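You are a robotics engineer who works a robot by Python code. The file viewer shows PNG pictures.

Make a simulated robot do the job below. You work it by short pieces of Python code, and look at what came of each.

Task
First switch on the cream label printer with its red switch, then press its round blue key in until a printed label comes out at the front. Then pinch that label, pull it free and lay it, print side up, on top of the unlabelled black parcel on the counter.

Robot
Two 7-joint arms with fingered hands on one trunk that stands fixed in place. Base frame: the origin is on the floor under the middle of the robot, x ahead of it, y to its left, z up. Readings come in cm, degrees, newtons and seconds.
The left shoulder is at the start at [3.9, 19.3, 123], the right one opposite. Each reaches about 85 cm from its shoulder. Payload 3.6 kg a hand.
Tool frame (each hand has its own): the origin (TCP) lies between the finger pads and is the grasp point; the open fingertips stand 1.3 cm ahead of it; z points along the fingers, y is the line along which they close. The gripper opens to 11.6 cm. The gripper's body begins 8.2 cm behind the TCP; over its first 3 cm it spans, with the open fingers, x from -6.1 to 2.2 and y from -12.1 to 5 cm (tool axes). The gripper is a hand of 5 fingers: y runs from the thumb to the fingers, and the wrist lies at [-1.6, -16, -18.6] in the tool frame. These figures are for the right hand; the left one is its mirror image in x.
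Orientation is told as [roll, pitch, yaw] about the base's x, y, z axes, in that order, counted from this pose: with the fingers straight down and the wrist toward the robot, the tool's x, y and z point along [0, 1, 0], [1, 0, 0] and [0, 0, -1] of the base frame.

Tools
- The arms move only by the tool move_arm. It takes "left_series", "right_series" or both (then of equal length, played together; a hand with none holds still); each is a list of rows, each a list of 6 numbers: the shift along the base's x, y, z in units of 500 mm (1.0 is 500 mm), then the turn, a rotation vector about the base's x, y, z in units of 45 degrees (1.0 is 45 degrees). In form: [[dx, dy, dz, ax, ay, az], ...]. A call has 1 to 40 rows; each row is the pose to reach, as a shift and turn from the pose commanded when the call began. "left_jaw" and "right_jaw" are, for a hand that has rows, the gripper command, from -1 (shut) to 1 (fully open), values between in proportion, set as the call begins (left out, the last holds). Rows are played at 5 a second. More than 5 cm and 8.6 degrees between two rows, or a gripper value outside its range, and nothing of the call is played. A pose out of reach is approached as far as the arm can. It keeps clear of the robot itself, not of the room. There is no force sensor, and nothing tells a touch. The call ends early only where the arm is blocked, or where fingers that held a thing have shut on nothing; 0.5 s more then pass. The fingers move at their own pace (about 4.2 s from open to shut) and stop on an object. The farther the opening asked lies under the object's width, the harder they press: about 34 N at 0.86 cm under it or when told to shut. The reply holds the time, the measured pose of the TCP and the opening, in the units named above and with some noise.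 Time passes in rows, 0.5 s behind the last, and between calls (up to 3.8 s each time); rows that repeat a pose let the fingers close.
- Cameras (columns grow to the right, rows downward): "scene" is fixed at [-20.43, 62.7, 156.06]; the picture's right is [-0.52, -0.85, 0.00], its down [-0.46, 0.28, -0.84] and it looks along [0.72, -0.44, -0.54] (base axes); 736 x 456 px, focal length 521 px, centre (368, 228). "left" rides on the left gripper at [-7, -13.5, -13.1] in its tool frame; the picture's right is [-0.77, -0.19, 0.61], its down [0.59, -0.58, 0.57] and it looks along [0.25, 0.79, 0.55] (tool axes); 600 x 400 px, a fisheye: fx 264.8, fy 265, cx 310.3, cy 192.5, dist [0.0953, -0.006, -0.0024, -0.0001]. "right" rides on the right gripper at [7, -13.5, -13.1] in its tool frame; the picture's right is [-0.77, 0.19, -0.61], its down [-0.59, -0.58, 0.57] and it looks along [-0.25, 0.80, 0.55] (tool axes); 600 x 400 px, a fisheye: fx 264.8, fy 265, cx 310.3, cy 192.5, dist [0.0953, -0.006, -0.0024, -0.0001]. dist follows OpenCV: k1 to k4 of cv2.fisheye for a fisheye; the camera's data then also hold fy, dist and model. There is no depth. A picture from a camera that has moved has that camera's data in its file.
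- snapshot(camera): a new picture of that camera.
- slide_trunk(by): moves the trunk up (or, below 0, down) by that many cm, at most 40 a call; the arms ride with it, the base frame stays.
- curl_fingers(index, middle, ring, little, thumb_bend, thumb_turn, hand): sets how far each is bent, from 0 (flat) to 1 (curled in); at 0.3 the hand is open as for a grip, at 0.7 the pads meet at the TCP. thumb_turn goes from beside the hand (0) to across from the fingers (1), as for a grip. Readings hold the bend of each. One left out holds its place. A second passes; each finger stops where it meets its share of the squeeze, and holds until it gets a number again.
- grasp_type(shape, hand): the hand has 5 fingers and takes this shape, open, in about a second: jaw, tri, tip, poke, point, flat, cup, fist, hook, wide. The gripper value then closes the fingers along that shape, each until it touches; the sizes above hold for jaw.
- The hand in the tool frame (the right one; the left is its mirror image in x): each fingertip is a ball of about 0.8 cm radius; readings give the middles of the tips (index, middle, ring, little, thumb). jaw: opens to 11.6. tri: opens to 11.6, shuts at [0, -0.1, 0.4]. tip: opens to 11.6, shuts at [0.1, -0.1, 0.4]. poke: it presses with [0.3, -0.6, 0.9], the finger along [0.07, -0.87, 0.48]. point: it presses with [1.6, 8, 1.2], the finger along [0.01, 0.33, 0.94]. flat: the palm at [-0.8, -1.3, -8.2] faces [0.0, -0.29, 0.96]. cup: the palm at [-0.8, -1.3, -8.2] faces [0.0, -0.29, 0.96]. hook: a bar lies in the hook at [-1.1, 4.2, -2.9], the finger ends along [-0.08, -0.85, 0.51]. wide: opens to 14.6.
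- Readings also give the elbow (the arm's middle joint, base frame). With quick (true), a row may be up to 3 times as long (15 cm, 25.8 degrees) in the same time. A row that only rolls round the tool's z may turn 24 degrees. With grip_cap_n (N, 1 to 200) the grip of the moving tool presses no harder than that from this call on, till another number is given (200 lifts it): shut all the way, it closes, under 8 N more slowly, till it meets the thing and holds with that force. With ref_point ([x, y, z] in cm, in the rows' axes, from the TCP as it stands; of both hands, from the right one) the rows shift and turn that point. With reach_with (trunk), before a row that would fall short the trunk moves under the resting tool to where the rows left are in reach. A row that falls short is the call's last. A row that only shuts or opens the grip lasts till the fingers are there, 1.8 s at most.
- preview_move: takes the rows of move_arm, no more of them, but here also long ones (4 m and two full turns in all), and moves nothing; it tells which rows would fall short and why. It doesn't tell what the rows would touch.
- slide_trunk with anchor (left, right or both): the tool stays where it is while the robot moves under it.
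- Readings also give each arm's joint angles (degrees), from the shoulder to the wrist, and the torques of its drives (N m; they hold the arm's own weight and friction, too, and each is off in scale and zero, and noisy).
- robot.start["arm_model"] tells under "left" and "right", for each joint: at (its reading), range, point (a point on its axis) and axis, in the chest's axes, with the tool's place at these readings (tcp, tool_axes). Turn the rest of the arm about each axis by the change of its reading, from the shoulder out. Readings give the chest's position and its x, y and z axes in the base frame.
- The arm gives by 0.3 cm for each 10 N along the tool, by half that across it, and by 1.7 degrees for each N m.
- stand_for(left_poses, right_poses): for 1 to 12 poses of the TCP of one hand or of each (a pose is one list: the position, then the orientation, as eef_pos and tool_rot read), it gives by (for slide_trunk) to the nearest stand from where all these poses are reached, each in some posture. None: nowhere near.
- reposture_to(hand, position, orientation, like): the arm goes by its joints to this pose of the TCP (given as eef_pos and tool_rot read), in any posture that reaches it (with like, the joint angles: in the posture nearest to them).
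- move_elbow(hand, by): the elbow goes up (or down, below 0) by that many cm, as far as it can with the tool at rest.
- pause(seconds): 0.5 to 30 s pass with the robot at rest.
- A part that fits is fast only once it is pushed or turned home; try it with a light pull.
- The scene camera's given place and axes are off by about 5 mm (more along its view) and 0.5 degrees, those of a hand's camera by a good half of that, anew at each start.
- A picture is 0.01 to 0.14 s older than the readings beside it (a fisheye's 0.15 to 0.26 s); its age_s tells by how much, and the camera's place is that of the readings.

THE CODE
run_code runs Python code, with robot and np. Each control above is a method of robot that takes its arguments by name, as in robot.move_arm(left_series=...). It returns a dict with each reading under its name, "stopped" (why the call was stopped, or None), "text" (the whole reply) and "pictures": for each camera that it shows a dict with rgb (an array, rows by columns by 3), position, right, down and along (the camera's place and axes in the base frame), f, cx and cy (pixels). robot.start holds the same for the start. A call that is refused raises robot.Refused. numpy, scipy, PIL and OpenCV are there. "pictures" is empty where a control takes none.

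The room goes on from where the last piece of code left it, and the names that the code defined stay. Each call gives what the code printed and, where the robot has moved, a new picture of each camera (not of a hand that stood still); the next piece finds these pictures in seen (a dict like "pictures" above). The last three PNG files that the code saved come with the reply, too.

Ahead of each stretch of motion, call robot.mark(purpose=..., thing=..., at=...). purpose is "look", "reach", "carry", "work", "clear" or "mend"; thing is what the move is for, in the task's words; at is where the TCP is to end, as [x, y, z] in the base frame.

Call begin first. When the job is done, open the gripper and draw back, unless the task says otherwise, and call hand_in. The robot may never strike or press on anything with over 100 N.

Request:
begin()

```text
The code runs in /workdir/runs/start0.
clock: 0.0
left_eef_pos: [38.14, 43.9, 124.08]
left_tool_rot: [0.0, -0.1, 0.0]
left_gripper_width: 11.58
left_shape: jaw
left_bend: [0.3, 0.3, 0.3, 0.3, 0.3, 0.98]
left_fingertips: [[-0.92, 6.61, 0.5], [0.99, 6.6, 0.52], [2.82, 6.56, 0.0], [4.39, 6.63, -1.98], [0.0, -6.7, 0.3]]
left_joint angles: [-0.3, 79.7, 56.6, 114.2, 85.9, -96.3, 15.5]
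left_joint torques: [5.11, 13.38, 5.95, -0.22, -0.51, 1.45, 0.03]
left_elbow: [5.42, 50.4, 119.61]
right_eef_pos: [52.72, 0.36, 121.67]
right_tool_rot: [0.0, 0.1, 0.1]
right_gripper_width: 11.59
right_shape: jaw
right_bend: [0.3, 0.3, 0.3, 0.3, 0.3, 0.98]
right_fingertips: [[0.89, 6.6, 0.53], [-0.96, 6.56, 0.51], [-2.77, 6.61, 0.0], [-4.34, 6.64, -2.05], [-0.02, -6.76, 0.37]]
right_joint angles: [99.1, 46.3, -57.3, 112.1, -119.1, 99.3, -99.2]
right_joint torques: [15.93, 4.25, 7.18, -2.21, -1.62, -0.25, 0.26]
right_elbow: [34.48, -28.8, 132.86]
trunk travel left (down, up): [-42.3, 33.9]
chest position: [1.92, 0.06, 123.1]
chest axes: [[0.9979, 0.0004, -0.065], [-0.0004, 1.0, -0.0003], [0.065, 0.0003, 0.9979]]
at 0 s; pictures: scene, right, left
```

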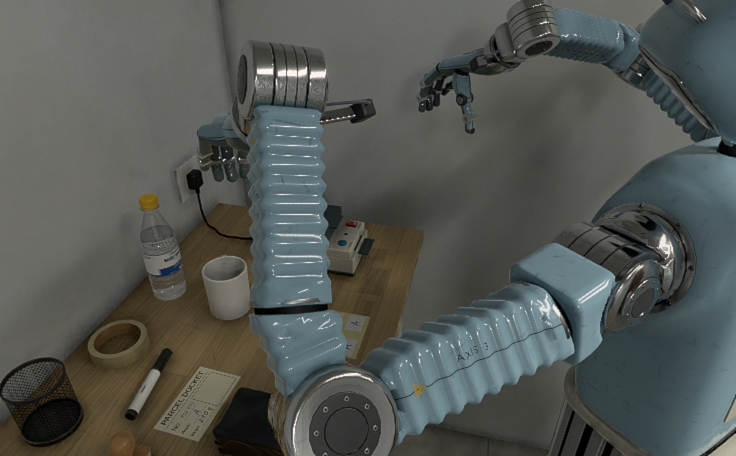

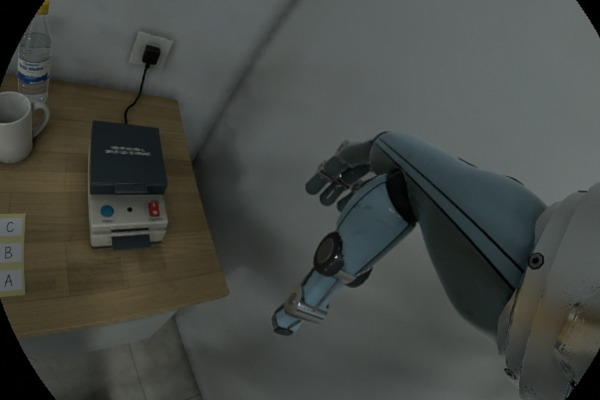

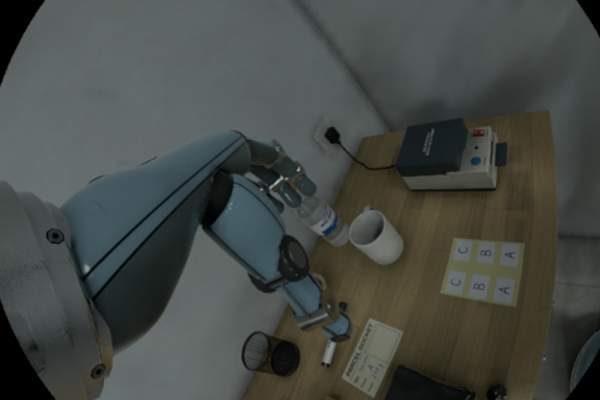

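```python
from PIL import Image
import cv2, json
S=robot.start
print(S.keys())
for k,v in S['pictures'].items():
    print(k,{a:(b if a!='rgb' else b.shape) for a,b in v.items()})
    Image.fromarray(v['rgb']).resize((v['rgb'].shape[1]*2,v['rgb'].shape[0]*2),Image.LANCZOS).save(f's_{k}.png')
print(S['arm_model'])
print([m for m in dir(robot) if not m.startswith('_')])
```

```text
dict_keys(['stopped', 'text', 'clock', 'left_eef_pos', 'left_tool_rot', 'left_gripper_width', 'left_shape', 'left_bend', 'left_fingertips', 'left_joint angles', 'left_joint torques', 'left_elbow', 'right_eef_pos', 'right_tool_rot', 'right_gripper_width', 'right_shape', 'right_bend', 'right_fingertips', 'right_joint angles', 'right_joint torques', 'right_elbow', 'trunk travel left (down, up)', 'chest position', 'chest axes', 'pictures', 'arm_model'])
scene {'position': array([-20.43,  62.7 , 156.06]), 'right': array([-0.5189, -0.8548,  0.    ]), 'down': array([-0.4596,  0.279 , -0.8432]), 'along': array([ 0.7208, -0.4375, -0.5376]), 'f': 521.2, 'cx': 368.0, 'cy': 228.0, 'age_s': 0.064, 'rgb': (456, 736, 3)}
right {'position': array([ 39.35,   7.28, 134.75]), 'right': array([ 0.1884, -0.7687,  0.6113]), 'down': array([-0.5762, -0.5905, -0.565 ]), 'along': array([ 0.7953, -0.2458, -0.5542]), 'f': 264.8, 'cx': 310.3, 'cy': 192.5, 'fy': 265.0, 'dist': array([ 0.0953, -0.006 , -0.0024, -0.0001]), 'model': 'fisheye', 'age_s': 0.198, 'rgb': (400, 600, 3)}
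left {'position': array([ 24.7 ,  37.06, 137.11]), 'right': array([-0.1875, -0.7698, -0.6101]), 'down': array([-0.5783,  0.5886, -0.5649]), 'along': array([ 0.794 ,  0.2469, -0.5556]), 'f': 264.8, 'cx': 310.3, 'cy': 192.5, 'fy': 265.0, 'dist': array([ 0.0953, -0.006 , -0.0024, -0.0001]), 'model': 'fisheye', 'age_s': 0.242, 'rgb': (400, 600, 3)}
{'left': {'at': [-0.31, 79.67, 56.56, 114.22, 85.93, -96.31, 15.54], 'range': [[-66.0, 170.0], [-23.0, 147.0], [-147.0, 147.0], [2.0, 144.0], [-164.0, 164.0], [-115.0, 115.0], [-172.0, 172.0]], 'point': [[1.97, 12.42, 0.01], [1.96, 19.22, 0.02], [1.93, 28.43, -1.66], [3.5, 50.36, -3.18], [8.83, 50.7, 4.87], [18.76, 45.48, 20.93], [23.07, 45.48, 17.52]], 'axis': [[0.0001, -0.9552, -0.2958], [1.0, 0.0016, -0.0048], [0.0024, -0.9838, 0.1791], [0.832, -0.0974, -0.5462], [-0.507, 0.2664, -0.8197], [-0.1657, -0.9634, -0.2107], [-0.785, -0.0004, 0.6194]], 'slides': [False, False, False, False, False, False, False], 'tcp': [35.94, 43.87, 3.37], 'tool_axes': [[-0.0003, 1.0, 0.0003], [0.9979, 0.0003, 0.065], [0.065, 0.0003, -0.9979]]}, 'right': {'at': [99.06, 46.26, -57.3, 112.13, -119.15, 99.3, -99.2], 'range': [[-66.0, 170.0], [-23.0, 147.0], [-147.0, 147.0], [2.0, 144.0], [-164.0, 164.0], [-115.0, 115.0], [-172.0, 172.0]], 'point': [[1.97, -12.5, 0.01], [3.95, -18.61, 2.23], [12.03, -22.58, 4.8], [31.81, -29.27, 11.85], [34.21, -20.47, 15.05], [33.63, -1.39, 19.44], [37.94, -1.39, 16.03]], 'axis': [[-0.0001, -0.9554, 0.2952], [0.1577, -0.2915, -0.9435], [0.863, -0.4236, 0.2752], [-0.392, -0.2179, 0.8938], [-0.03, 0.9741, 0.2243], [-0.6122, 0.1595, -0.7745], [0.7846, 0.0011, -0.62]], 'slides': [False, False, False, False, False, False, False], 'tcp': [50.8, 0.25, 1.88], 'tool_axes': [[-0.001, 1.0, 0.0004], [0.9979, 0.001, 0.0643], [0.0643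, 0.0005, -0.9979]]}}
['Refused', 'start']
at 0 s; pictures: s_scene.png, s_right.png, s_left.png
```

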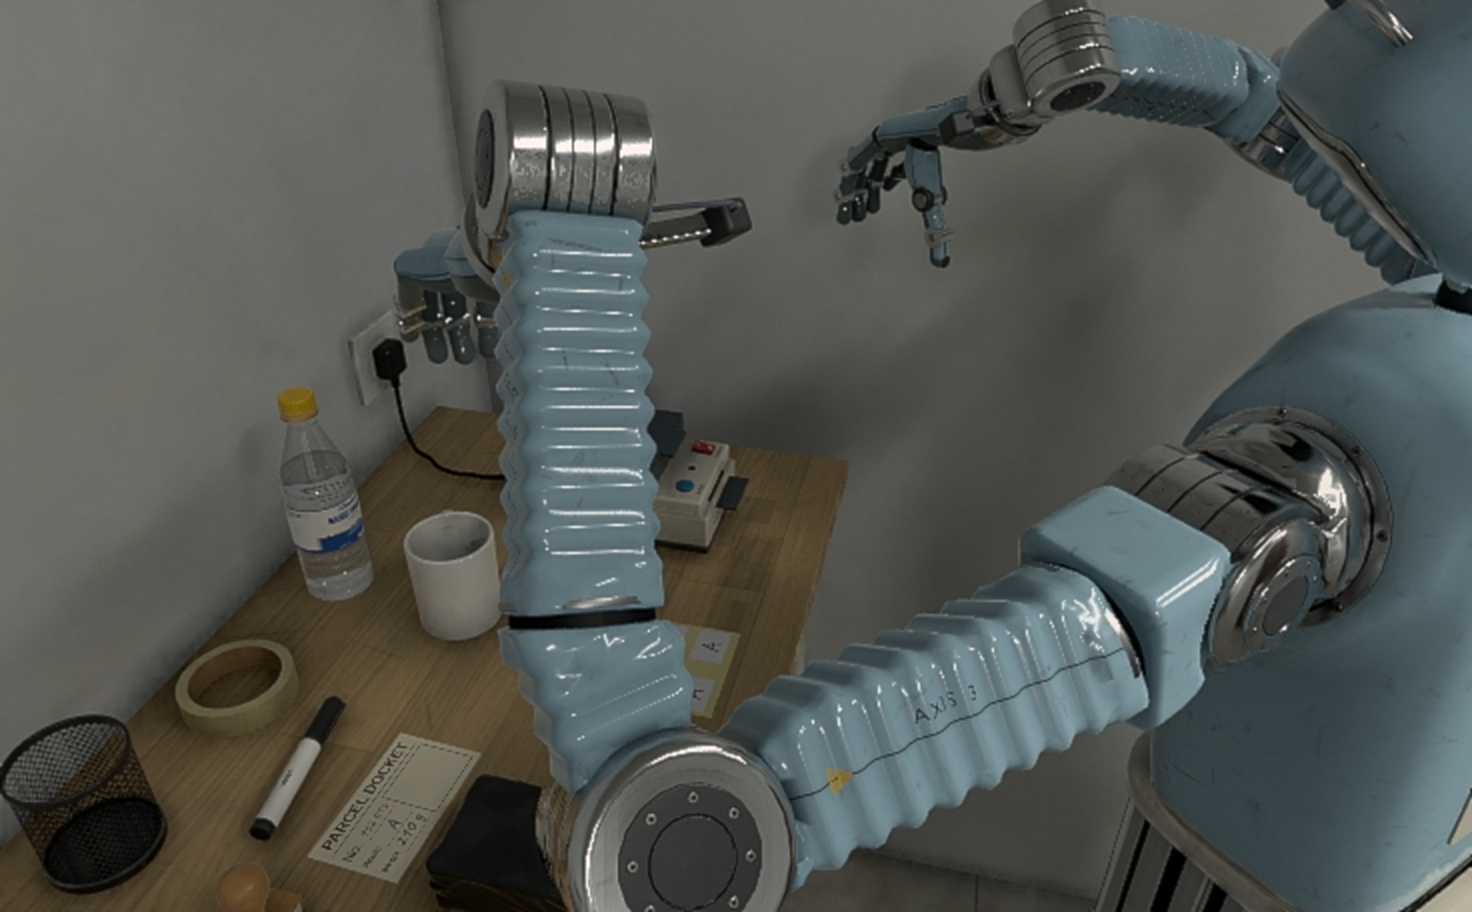

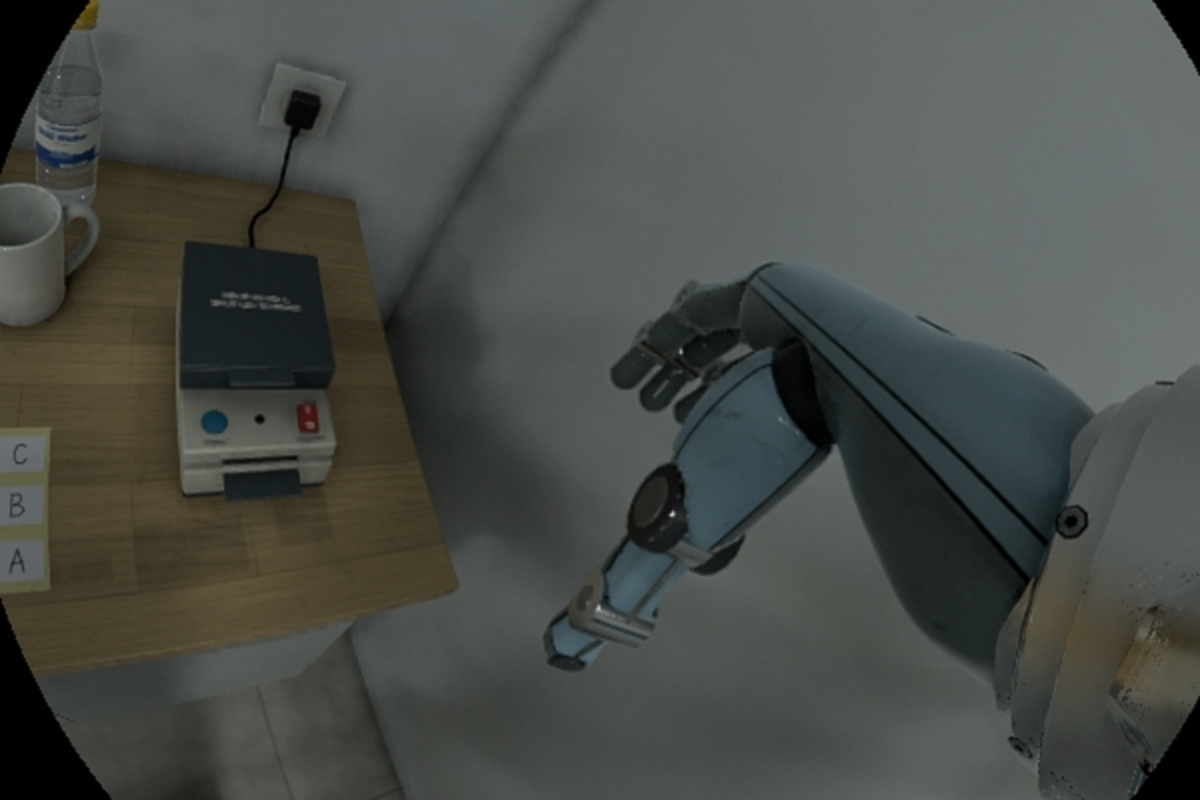

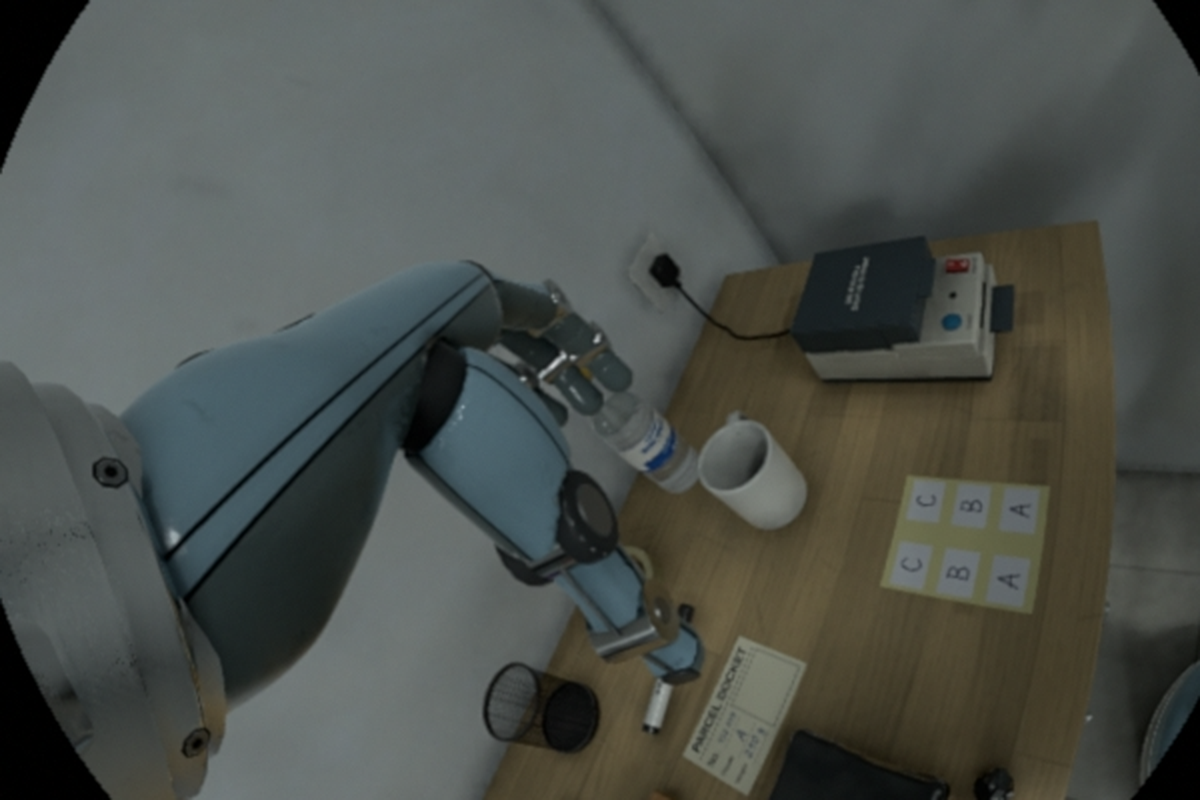

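```python
from scipy.spatial.transform import Rotation as Rot
from PIL import ImageDraw
def ray(c,u,v):
    if c.get('model')=='fisheye':
        x=(u-c['cx'])/c['f']; y=(v-c['cy'])/c['fy']
        td=np.hypot(x,y); k=c['dist']; t=td
        for _ in range(30):
            t=t-(t*(1+k[0]*t**2+k[1]*t**4+k[2]*t**6+k[3]*t**8)-td)/(1+3*k[0]*t**2+5*k[1]*t**4+7*k[2]*t**6+9*k[3]*t**8)
        d=np.array([np.sin(t)*x/td,np.sin(t)*y/td,np.cos(t)])
    else:
        d=np.array([(u-c['cx'])/c['f'],(v-c['cy'])/c['f'],1.])
    d=d[0]*c['right']+d[1]*c['down']+d[2]*c['along']
    return np.array(c['position'],float),d/np.linalg.norm(d)
def proj(c,P):
    P=np.asarray(P,float); q=P-c['position']
    x=q@c['right'];y=q@c['down'];z=q@c['along']
    if c.get('model')=='fisheye':
        r=np.hypot(x,y)+1e-12;t=np.arctan2(r,z);k=c['dist']
        td=t*(1+k[0]*t**2+k[1]*t**4+k[2]*t**6+k[3]*t**8)
        return np.stack([c['cx']+c['f']*td*x/r,c['cy']+c['fy']*td*y/r],-1)
    return np.stack([c['cx']+c['f']*x/z,c['cy']+c['f']*y/z],-1)
def tri(obs):
    A=np.zeros((3,3));b=np.zeros(3)
    for c,u,v in obs:
        o,d=ray(c,u,v);M=np.eye(3)-np.outer(d,d);A+=M;b+=M@o
    P=np.linalg.solve(A,b)
    return P.round(2),[ (proj(c,P)-[u,v]).round(1).tolist() for c,u,v in obs]
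def onz(c,u,v,z):
    o,d=ray(c,u,v);return (o+d*(z-o[2])/d[2]).round(2)
def crop(c,u0,v0,u1,v1,s,name,gain=1.0,pts=None,step=10):
    im=np.clip(c['rgb'][v0:v1,u0:u1].astype(float)*gain,0,255).astype(np.uint8)
    im=Image.fromarray(im).resize(((u1-u0)*s,(v1-v0)*s),Image.BICUBIC)
    d=ImageDraw.Draw(im)
    for u in range((u0//step+1)*step,u1,step):
        X=(u-u0+.5)*s; d.line([(X,0),(X,8)],fill='yellow'); d.text((X-8,10),str(u),fill='yellow')
    for v in range((v0//step+1)*step,v1,step):
        Y=(v-v0+.5)*s; d.line([(0,Y),(8,Y)],fill='yellow'); d.text((10,Y-5),str(v),fill='yellow')
    if pts is not None:
        for P in pts:
            u,v=proj(c,P);X=(u-u0+.5)*s;Y=(v-v0+.5)*s
            d.ellipse([X-3,Y-3,X+3,Y+3],outline='lime')
    im.save(name)
P0=S['pictures']
crop(P0['scene'],315,195,395,285,11,'a.png',1.5)
crop(P0['right'],78,175,178,260,11,'b.png',1.5)
crop(P0['left'],435,110,525,200,11,'c.png',1.5)
```

```text
at 0 s; pictures: a.png, b.png, c.png
```

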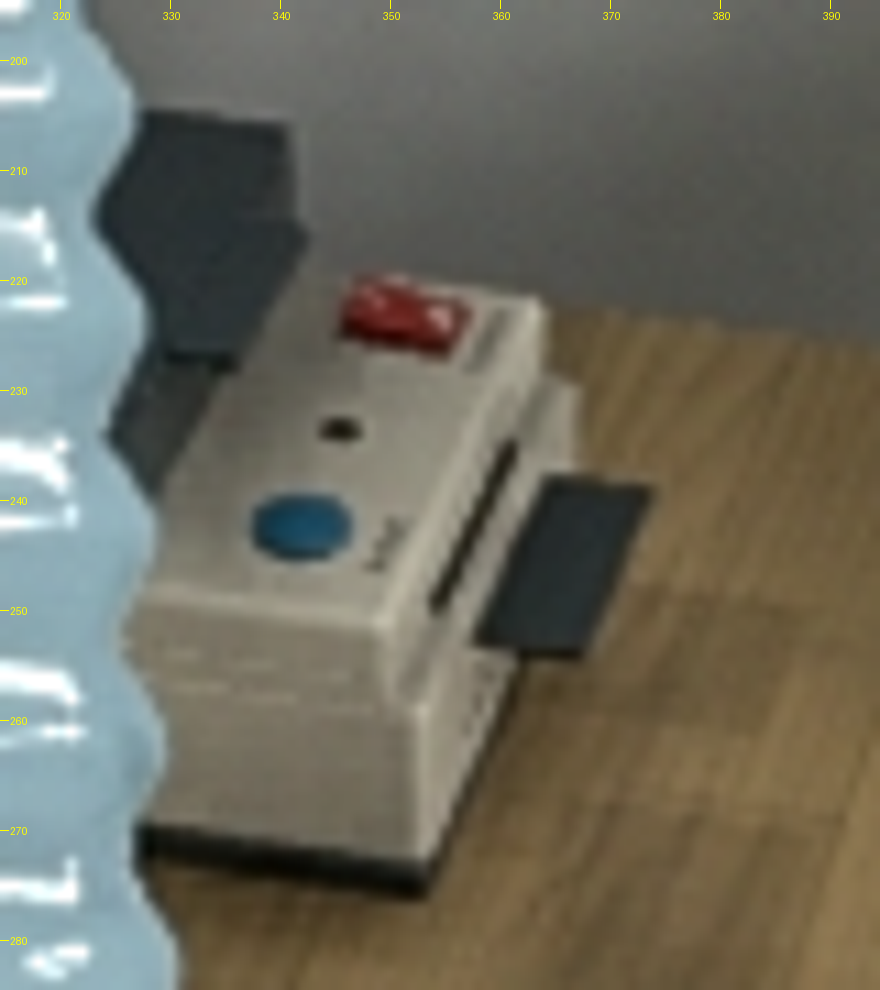

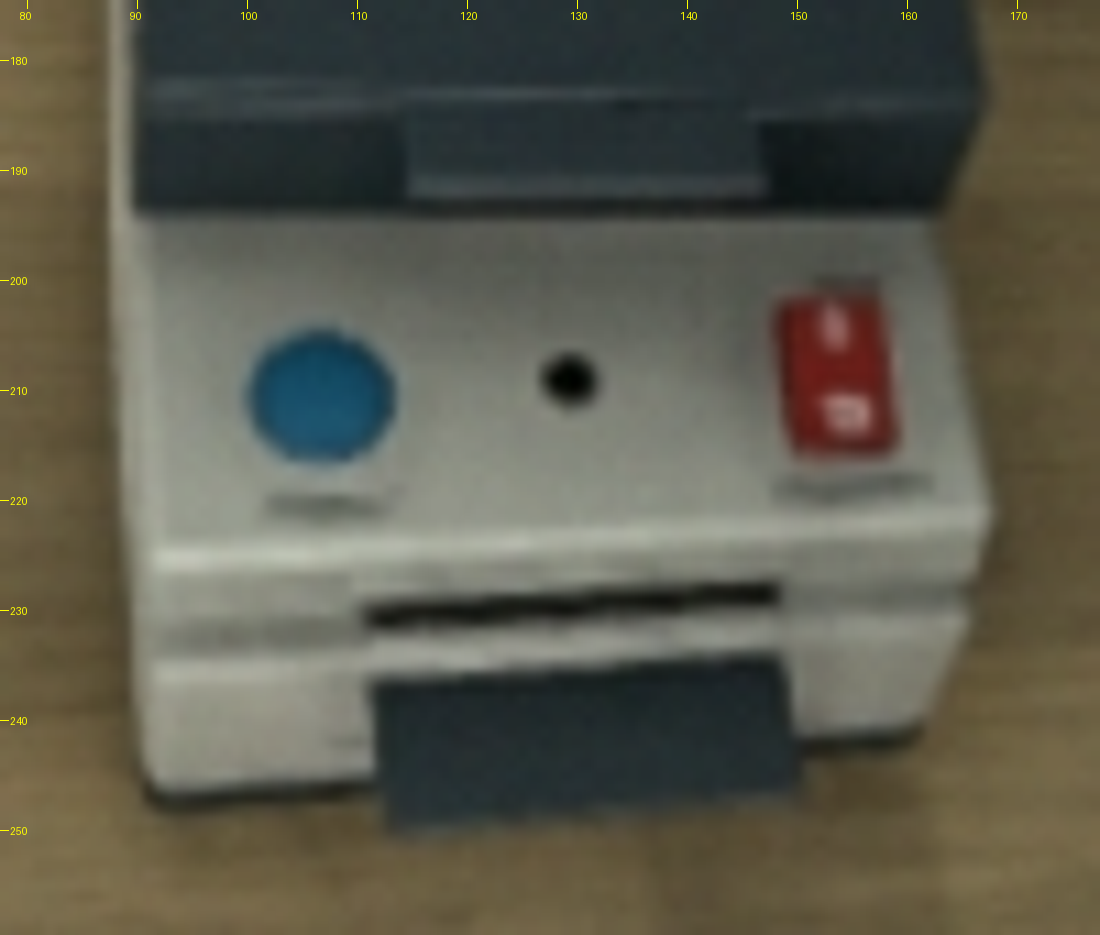

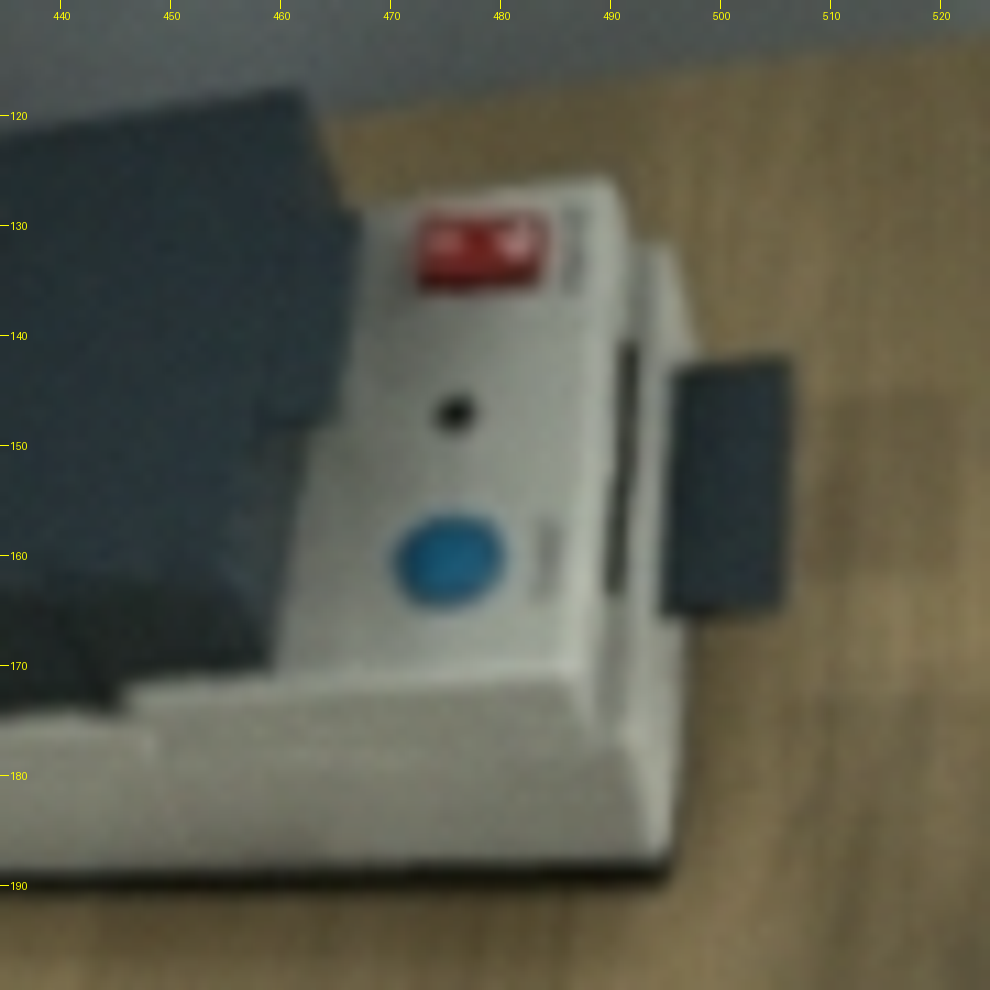

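```python
sc,rc,lc=P0['scene'],P0['right'],P0['left']
def A(x,y): return (sc,315+x/11-.5,195+y/11-.5)
def B(x,y): return (rc,78+x/11-.5,175+y/11-.5)
def C(x,y): return (lc,435+x/11-.5,110+y/11-.5)
pts={'blue':[A(301,524),B(321,397),C(449,560)],
'lamp':[A(340,428),B(570,380),C(455,413)],
'I':[A(372,298),B(836,325),C(447,240)],
'O':[A(438,314),B(846,413),C(515,238)],
'trayFL':[A(582,655),B(388,836),C(785,612)],
'trayFR':[A(655,485),B(804,795),C(793,355)],
'trayBL':[A(474,640),B(370,682),C(661,614)],
'trayBR':[A(547,474),B(783,655),C(672,368)],
'slotL':[A(434,612),B(362,618),C(614,597)],
'slotR':[A(514,440),B(780,592),C(629,343)],
'deckFL':[A(383,622),B(150,560),C(575,672)],
'deckFR':[A(540,298),B(990,515),C(610,178)],
'footFL':[A(426,898),B(150,810),C(670,888)],
'lidFR':[A(288,124),B(988,95),C(300,88)],
'tableFR':[(sc,424,230.5),(rc,229,293.5),(lc,549,110.5)],
'tableBR':[(sc,219,203),(rc,177,100),(lc,363,137)],
'sheetFR':[(sc,369.5,316),(rc,24.5,294),(lc,524.5,243)],
}
for k,o in pts.items(): print(k,*tri(o), tri(o[1:])[0])
crop(lc,330,300,530,400,6,'a.png',2)
crop(sc,130,350,310,456,6,'b.png',2)
```

```text
blue [58.86 20.69 95.7 ] [[0.9, -0.9], [0.1, 1.3], [-1.6, 0.9]] [58.55 20.57 96.25]
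lamp [61.53 18.36 95.62] [[0.9, -1.1], [0.1, 1.3], [-1.6, 1.1]] [61.15 18.26 96.26]
I [64.52 15.9  96.27] [[1.0, -1.3], [0.0, 1.7], [-1.9, 1.2]] [64.02 15.82 97.03]
O [63.58 14.96 96.08] [[0.9, -1.3], [0.1, 1.4], [-1.6, 1.3]] [63.12 14.9  96.8 ]
trayFL [55.44 16.47 93.14] [[1.3, -0.7], [0.0, 1.1], [-2.1, 0.8]] [55.15 16.36 93.68]
trayFR [59.63 12.26 93.26] [[1.2, -1.0], [0.1, 1.3], [-2.0, 1.1]] [59.23 12.22 93.96]
trayBL [56.99 18.02 93.21] [[0.9, -1.1], [0.1, 1.7], [-2.1, 1.0]] [56.67 17.92 93.88]
trayBR [61.33 13.8  93.1 ] [[0.9, -1.1], [0.1, 1.5], [-1.8, 1.0]] [60.93 13.76 93.81]
slotL [57.46 18.59 93.79] [[1.1, -1.1], [0.1, 1.6], [-2.0, 1.1]] [57.12 18.47 94.48]
slotR [61.75 14.31 93.89] [[0.9, -1.2], [0.1, 1.5], [-1.8, 1.2]] [61.32 14.27 94.64]
deckFL [55.49 20.78 95.48] [[1.1, -0.9], [0.1, 1.5], [-2.0, 0.9]] [55.22 20.65 96.03]
deckFR [63.94 12.41 95.46] [[0.8, -1.3], [-0.0, 1.8], [-1.9, 1.1]] [63.47 12.4  96.21]
footFL [55.01 20.27 89.15] [[1.0, -0.7], [0.1, 1.3], [-1.9, 0.7]] [54.75 20.16 89.73]
lidFR [67.64 16.1  98.8 ] [[0.6, -1.4], [-0.2, 2.0], [-1.7, 1.0]] [67.17 16.05 99.47]
tableFR [62.68 -3.9  88.36] [[1.4, -1.2], [-0.2, 1.7], [-2.4, 1.1]] [62.12 -3.66 89.34]
tableBR [100.6   34.46  88.93] [[0.5, -1.5], [-0.2, 1.5], [-1.1, 0.7]] [99.48 34.12 89.89]
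sheetFR [42.99 23.5  88.77] [[1.6, -0.4], [-0.2, 1.1], [-2.6, 0.2]] [42.85 23.33 89.15]
at 0 s; pictures: a.png, b.png
```

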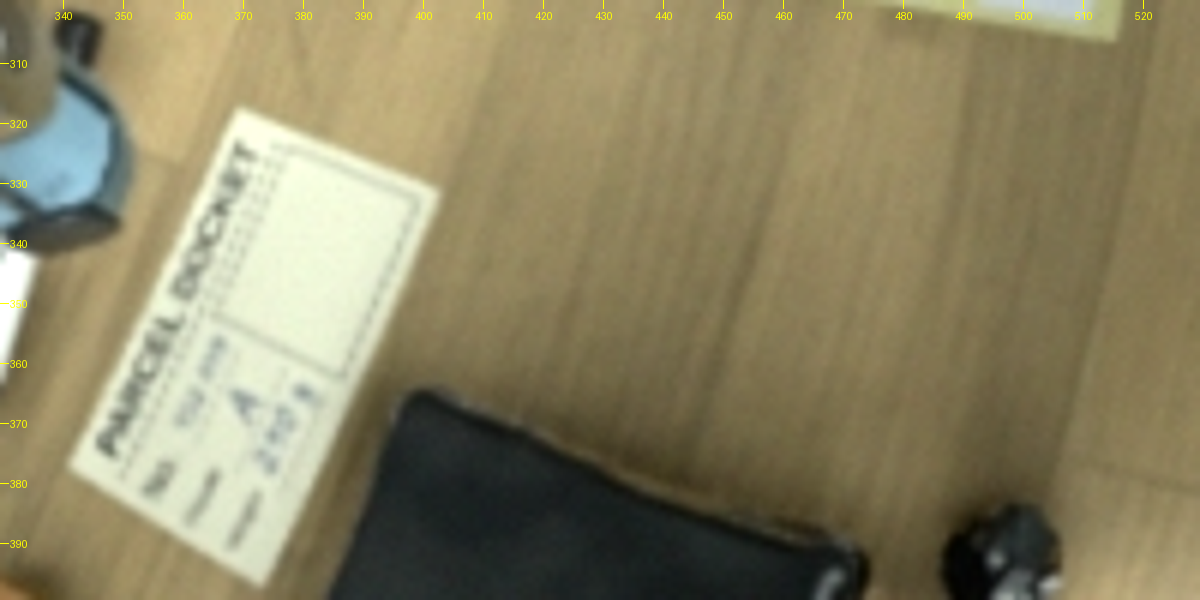

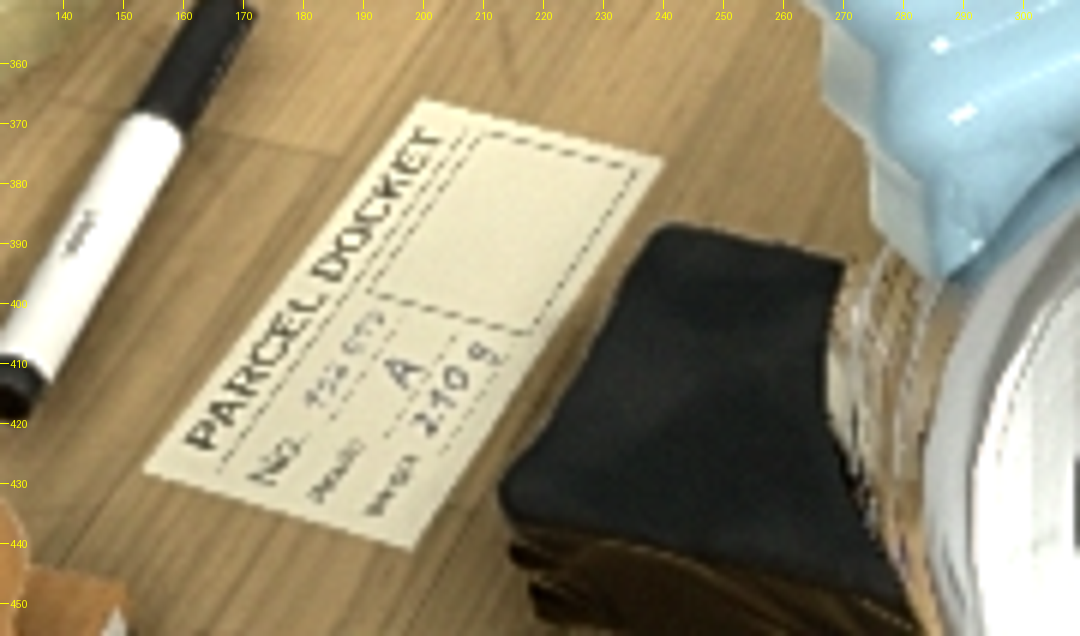

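```python
R0=np.array([[0,1,0],[1,0,0],[0,0,-1.]]).T
def Rm(rpy): return Rot.from_euler('xyz',rpy,degrees=True).as_matrix()@R0
def rpy(R): return Rot.from_matrix(R@R0.T).as_euler('xyz',degrees=True)
print('docket',tri([(sc,199.7,365.7),(lc,369.3,317.3)]),tri([(sc,240.3,376),(lc,403,331.3)]),tri([(sc,198,441.3),(lc,373.3,397.5)]))
print('parcel corner',tri([(sc,240.5,387),(lc,399,365)]))
print('wall', onz(rc,176,315,0),onz(rc,200,399,0),onz(lc,560,235,0),onz(lc,598,237,0))
print('mug',tri([(sc,225,268),(lc,367,228)]))
# own kinematic model
AM=S['arm_model']
def fk(hand,q,st=S,full=False):
    m=AM[hand];R=np.eye(3);t=np.zeros(3);pts=[]
    for i in range(7):
        p=np.array(m['point'][i]);a=np.array(m['axis'][i]);a=a/np.linalg.norm(a)
        pts.append(R@p+t)
        Ri=Rot.from_rotvec(a*np.radians(q[i]-m['at'][i])).as_matrix()
        t=R@(p-Ri@p)+t;R=R@Ri
    Cx=np.array(st['chest axes']).T;c=np.array(st['chest position'])
    P=Cx@(R@np.array(m['tcp'])+t)+c;RR=Cx@R@np.array(m['tool_axes']).T
    if full: return P,RR,[Cx@p+c for p in pts]
    return P,RR
from scipy.optimize import least_squares
def ik(hand,P,R,q0,st=S,w=0.003):
    lo,hi=np.array(AM[hand]['range']).T
    def f(q):
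        p,r=fk(hand,q,st)
        return np.r_[p-P,Rot.from_matrix(r@R.T).as_rotvec()*30,w*(q-q0)]
    s=least_squares(f,np.clip(q0,lo+2.1,hi-2.1),bounds=(lo+2,hi-2))
    return s.x,np.linalg.norm(s.fun[:6])
print(fk('right',S['right_joint angles'],full=True))
def row(Pa,Ra,P,R): return np.r_[(np.array(P)-Pa)/50,np.degrees(Rot.from_matrix(R@Ra.T).as_rotvec())/45].tolist()
Pr=np.array(S['right_eef_pos']);Rr=Rm(S['right_tool_rot'])
tipP=np.array([1.6,8,1.2])
for yaw in (25,45):
    R=Rm([0,15,yaw])
    tg=[np.array(p)-R@tipP for p in ([64.2,15.9,101],[64.2,15.9,96],[58.6,20.6,99],[58.6,20.6,95])]
    print(robot.preview_move(right_series=[row(Pr,Rr,p,R) for p in tg])['text'])
    for p in tg:
        q,e=ik('right',p,R,np.array(S['right_joint angles']));print(p.round(1),q.round(),round(e,2),fk('right',q,full=True)[2][3].round())
```

```text
docket (array([47.27, 54.84, 88.77]), [[0.8, 0.4], [-0.7, -0.3]]) (array([41.47, 49.71, 88.84]), [[1.0, 0.4], [-1.0, -0.2]]) (array([32.76, 59.21, 88.99]), [[1.0, 0.4], [-0.9, -0.3]])
parcel corner (array([35.18, 51.29, 93.41]), [[1.1, 0.4], [-1.1, -0.3]])
wall [82.72 -5.48  0.  ] [ 52.68 -32.62   0.  ] [ 67.53 -18.29   0.  ] [ 54.4  -31.07   0.  ]
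mug (array([59.11, 45.22, 98.14]), [[0.2, 0.1], [-0.2, -0.1]])
(array([ 52.74361144,   0.30620628, 121.70696209]), array([[-6.29944191e-04,  9.99984204e-01, -7.91935730e-04],
       [ 1.00000040e+00,  6.76737657e-04,  4.69026795e-04],
       [ 4.06390172e-04, -7.92024787e-04, -9.99983913e-01]]), [array([  3.891513, -12.439209, 122.985679]), array([  6.01396315, -18.54734249, 125.07548258]), array([ 14.24203425, -22.51727851, 127.12292034]), array([ 34.4333424 , -29.20697776, 132.89146342]), array([ 37.03874649, -20.40827686, 135.93032142]), array([ 36.75225165,  -1.32804278, 140.34772603]), array([ 40.83120607,  -1.3294763 , 136.66435572])])
every row is in reach
right fingertips at the last pose, as now bent (base frame): [[57.9, 19.4, 96.0], [58.7, 17.7, 96.0], [59.6, 16.1, 96.5], [60.7, 14.9, 98.4], [46.7, 13.2, 99.6]]
[ 58.2  11.3 104.2] [  88.   26.  -65.   81. -118.   74. -131.] 0.0 [ 37. -21. 123.]
[58.2 11.3 99.2] [  84.   25.  -69.   81. -122.   69. -130.] 0.0 [ 37. -21. 121.]
[ 52.6  16.  102.2] [  88.   21.  -69.   88. -123.   77. -119.] 0.0 [ 37. -18. 123.]
[52.6 16.  98.2] [  85.   20.  -72.   87. -126.   73. -118.] 0.0 [ 37. -18. 121.]
every row is in reach
right fingertips at the last pose, as now bent (base frame): [[58.3, 19.2, 96.0], [59.7, 17.9, 96.0], [61.1, 16.7, 96.5], [62.5, 15.9, 98.4], [49.9, 9.5, 99.6]]
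[ 60.1   9.5 104.2] [  84.   28.  -59.   73. -108.   68. -164.] 0.0 [ 37. -22. 122.]
[60.1  9.5 99.2] [  80.   27.  -62.   73. -111.   63. -164.] 0.0 [ 37. -22. 120.]
[ 54.5  14.2 102.2] [  85.   26.  -64.   84. -113.   68. -149.] 0.0 [ 37. -21. 121.]
[54.5 14.2 98.2] [  82.   25.  -68.   83. -116.   64. -149.] 0.0 [ 37. -21. 120.]
at 0 s; pictures: scene
```

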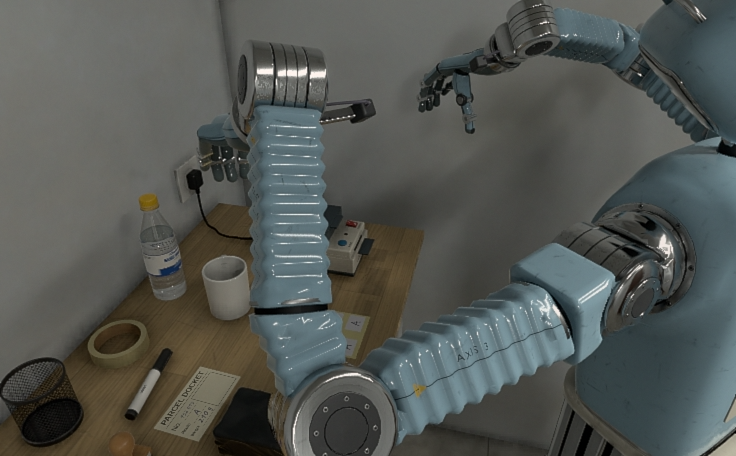

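```python
from scipy.spatial.transform import Slerp
CMD={h:(np.array(S[h+'_eef_pos'],float),Rm(S[h+'_tool_rot'])) for h in('left','right')}
LAST=S
def show(r,h):
    print('stopped:',r['stopped'],'t',r['clock'])
    for k in ('eef_pos','tool_rot','gripper_width','bend','fingertips','joint angles','joint torques','elbow'): print(' ',k,r[h+'_'+k])
def path(h,wps,v=3.0,w=6.0,n=None,ease=True):
    Pa,Ra=CMD[h];Ps=[Pa]+[np.array(p,float) for p,_ in wps];Rs=[Ra]+[r for _,r in wps]
    L=[max(np.linalg.norm(Ps[i+1]-Ps[i])/v,np.degrees(Rot.from_matrix(Rs[i+1]@Rs[i].T).magnitude())/w,1e-3) for i in range(len(wps))]
    T=np.r_[0,np.cumsum(L)]
    if n is None: n=int(np.ceil(T[-1]*(1.25 if ease else 1)))+(1 if ease else 0)
    s=np.arange(1,n+1)/n
    if ease: s=s-0.35*np.sin(2*np.pi*s)/(2*np.pi)
    s=np.clip(s*T[-1],0,T[-1])
    from scipy.interpolate import PchipInterpolator
    Pp=PchipInterpolator(T,np.array(Ps))(s);Rr=Slerp(T,Rot.from_matrix(Rs))(s).as_matrix()
    return list(zip(Pp,Rr))
def rows(h,pl): return [row(*CMD[h],p,r) for p,r in pl]
def go(h,pl,**kw):
    global LAST
    r=robot.move_arm(**{h+'_series':rows(h,pl)},**kw);LAST=r
    CMD[h]=pl[-1]
    show(r,h)
    if r['stopped'] or np.linalg.norm(np.array(r[h+'_eef_pos'])-pl[-1][0])>0.6: print(r['text'])
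    return r
def tips(r,h): return np.array(r[h+'_eef_pos'])+np.array(r[h+'_fingertips'])@Rm(r[h+'_tool_rot']).T
Rp=Rm([0,15,30])
tgt=np.array([64.0,15.6,101.0])-Rp@tipP
robot.mark(purpose='reach',thing='red switch of the label printer',at=tgt.round(1).tolist())
r=robot.grasp_type(shape='point',hand='right');show(r,'right')
pl=path('right',[(tgt,Rp)])
print(len(pl))
r=go('right',pl)
print(tips(r,'right'))
```

```text
stopped: None t 1.6
  eef_pos [52.75, 0.29, 121.68]
  tool_rot [0.0, 0.1, 0.0]
  gripper_width 0.0
  bend [0.22, 0.98, 0.98, 0.96, 0.97, 0.84]
  fingertips [[1.6, 8.13, 0.21], [-1.07, -2.67, -5.17], [-2.56, -3.09, -5.64], [-3.73, -3.24, -5.98], [2.01, 3.13, -3.89]]
  joint angles [99.0, 46.3, -57.3, 112.2, -119.1, 99.3, -99.2]
  joint torques [16.21, 3.82, 7.12, -2.06, -1.63, -0.31, 0.24]
  elbow [34.41, -29.29, 132.72]
10
stopped: None t 4.1
  eef_pos [58.57, 10.37, 104.04]
  tool_rot [-0.1, 15.2, 29.9]
  gripper_width 10.79
  bend [0.23, 1.0, 1.0, 1.0, 1.0, 0.88]
  fingertips [[1.58, 7.73, 0.44], [-1.02, -2.72, -5.39], [-2.52, -3.11, -6.02], [-3.81, -3.23, -6.64], [1.81, 2.96, -3.69]]
  joint angles [87.9, 28.7, -66.4, 80.9, -114.5, 69.9, -137.9]
  joint torques [18.61, 4.82, 7.73, 0.2, -0.95, -0.89, 0.28]
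  elbow [37.32, -22.24, 123.76]
[[ 64.14882222  15.39966949 101.58600989]
 [ 58.02379877   8.89016317 109.9563035 ]
 [ 58.58850709   7.485846   110.66904316]
 [ 59.27205943   6.39209005 111.30098788]
 [ 60.97875867  13.85043083 106.82177694]]
at 4 s; pictures: scene, right
```

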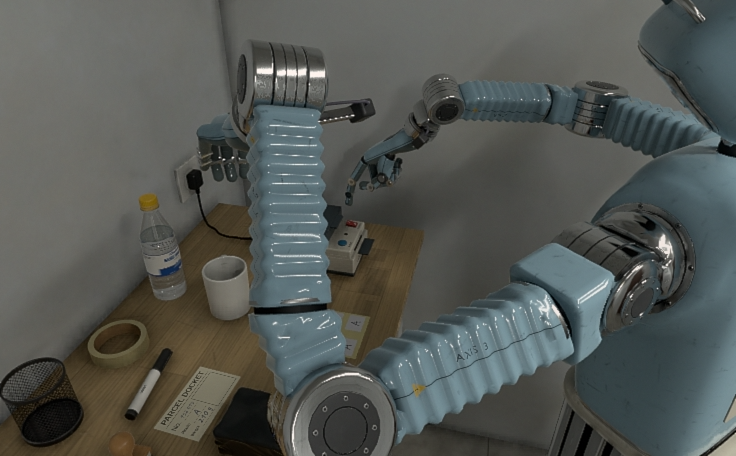

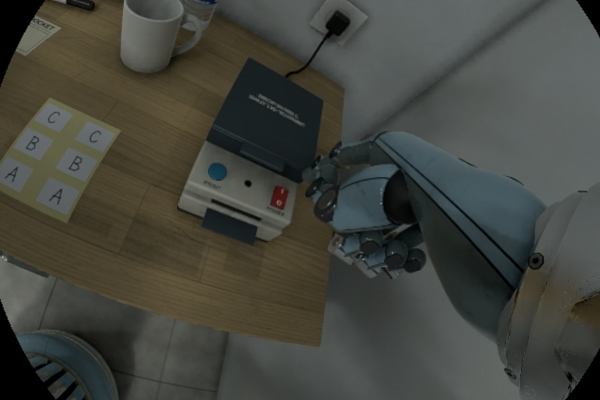

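```python
def snap(c,n=1):
    ps=[robot.snapshot(camera=c)['pictures'][c] for _ in range(n)]
    p=dict(ps[-1]);p['rgb']=np.mean([q['rgb'] for q in ps],0).round().astype(np.uint8)
    for k in ('position','right','down','along'): p[k]=np.mean([q[k] for q in ps],0)
    return p
P1={c:snap(c) for c in('scene','right','left')}
T1=tips(LAST,'right')
mk=[T1[0],[64.02,15.82,97.03],[58.55,20.57,96.25]]
crop(P1['scene'],315,175,395,265,11,'a.png',1.5,mk)
crop(P1['right'],195,145,345,255,8,'b.png',1.5,mk)
crop(P1['left'],435,85,525,175,11,'c.png',1.5,mk)
print(P1['left']['position'],P1['right']['position'])
```

```text
[ 24.72  37.06 137.15] [ 46.75  11.64 120.18]
at 4 s; pictures: a.png, b.png, c.png
```

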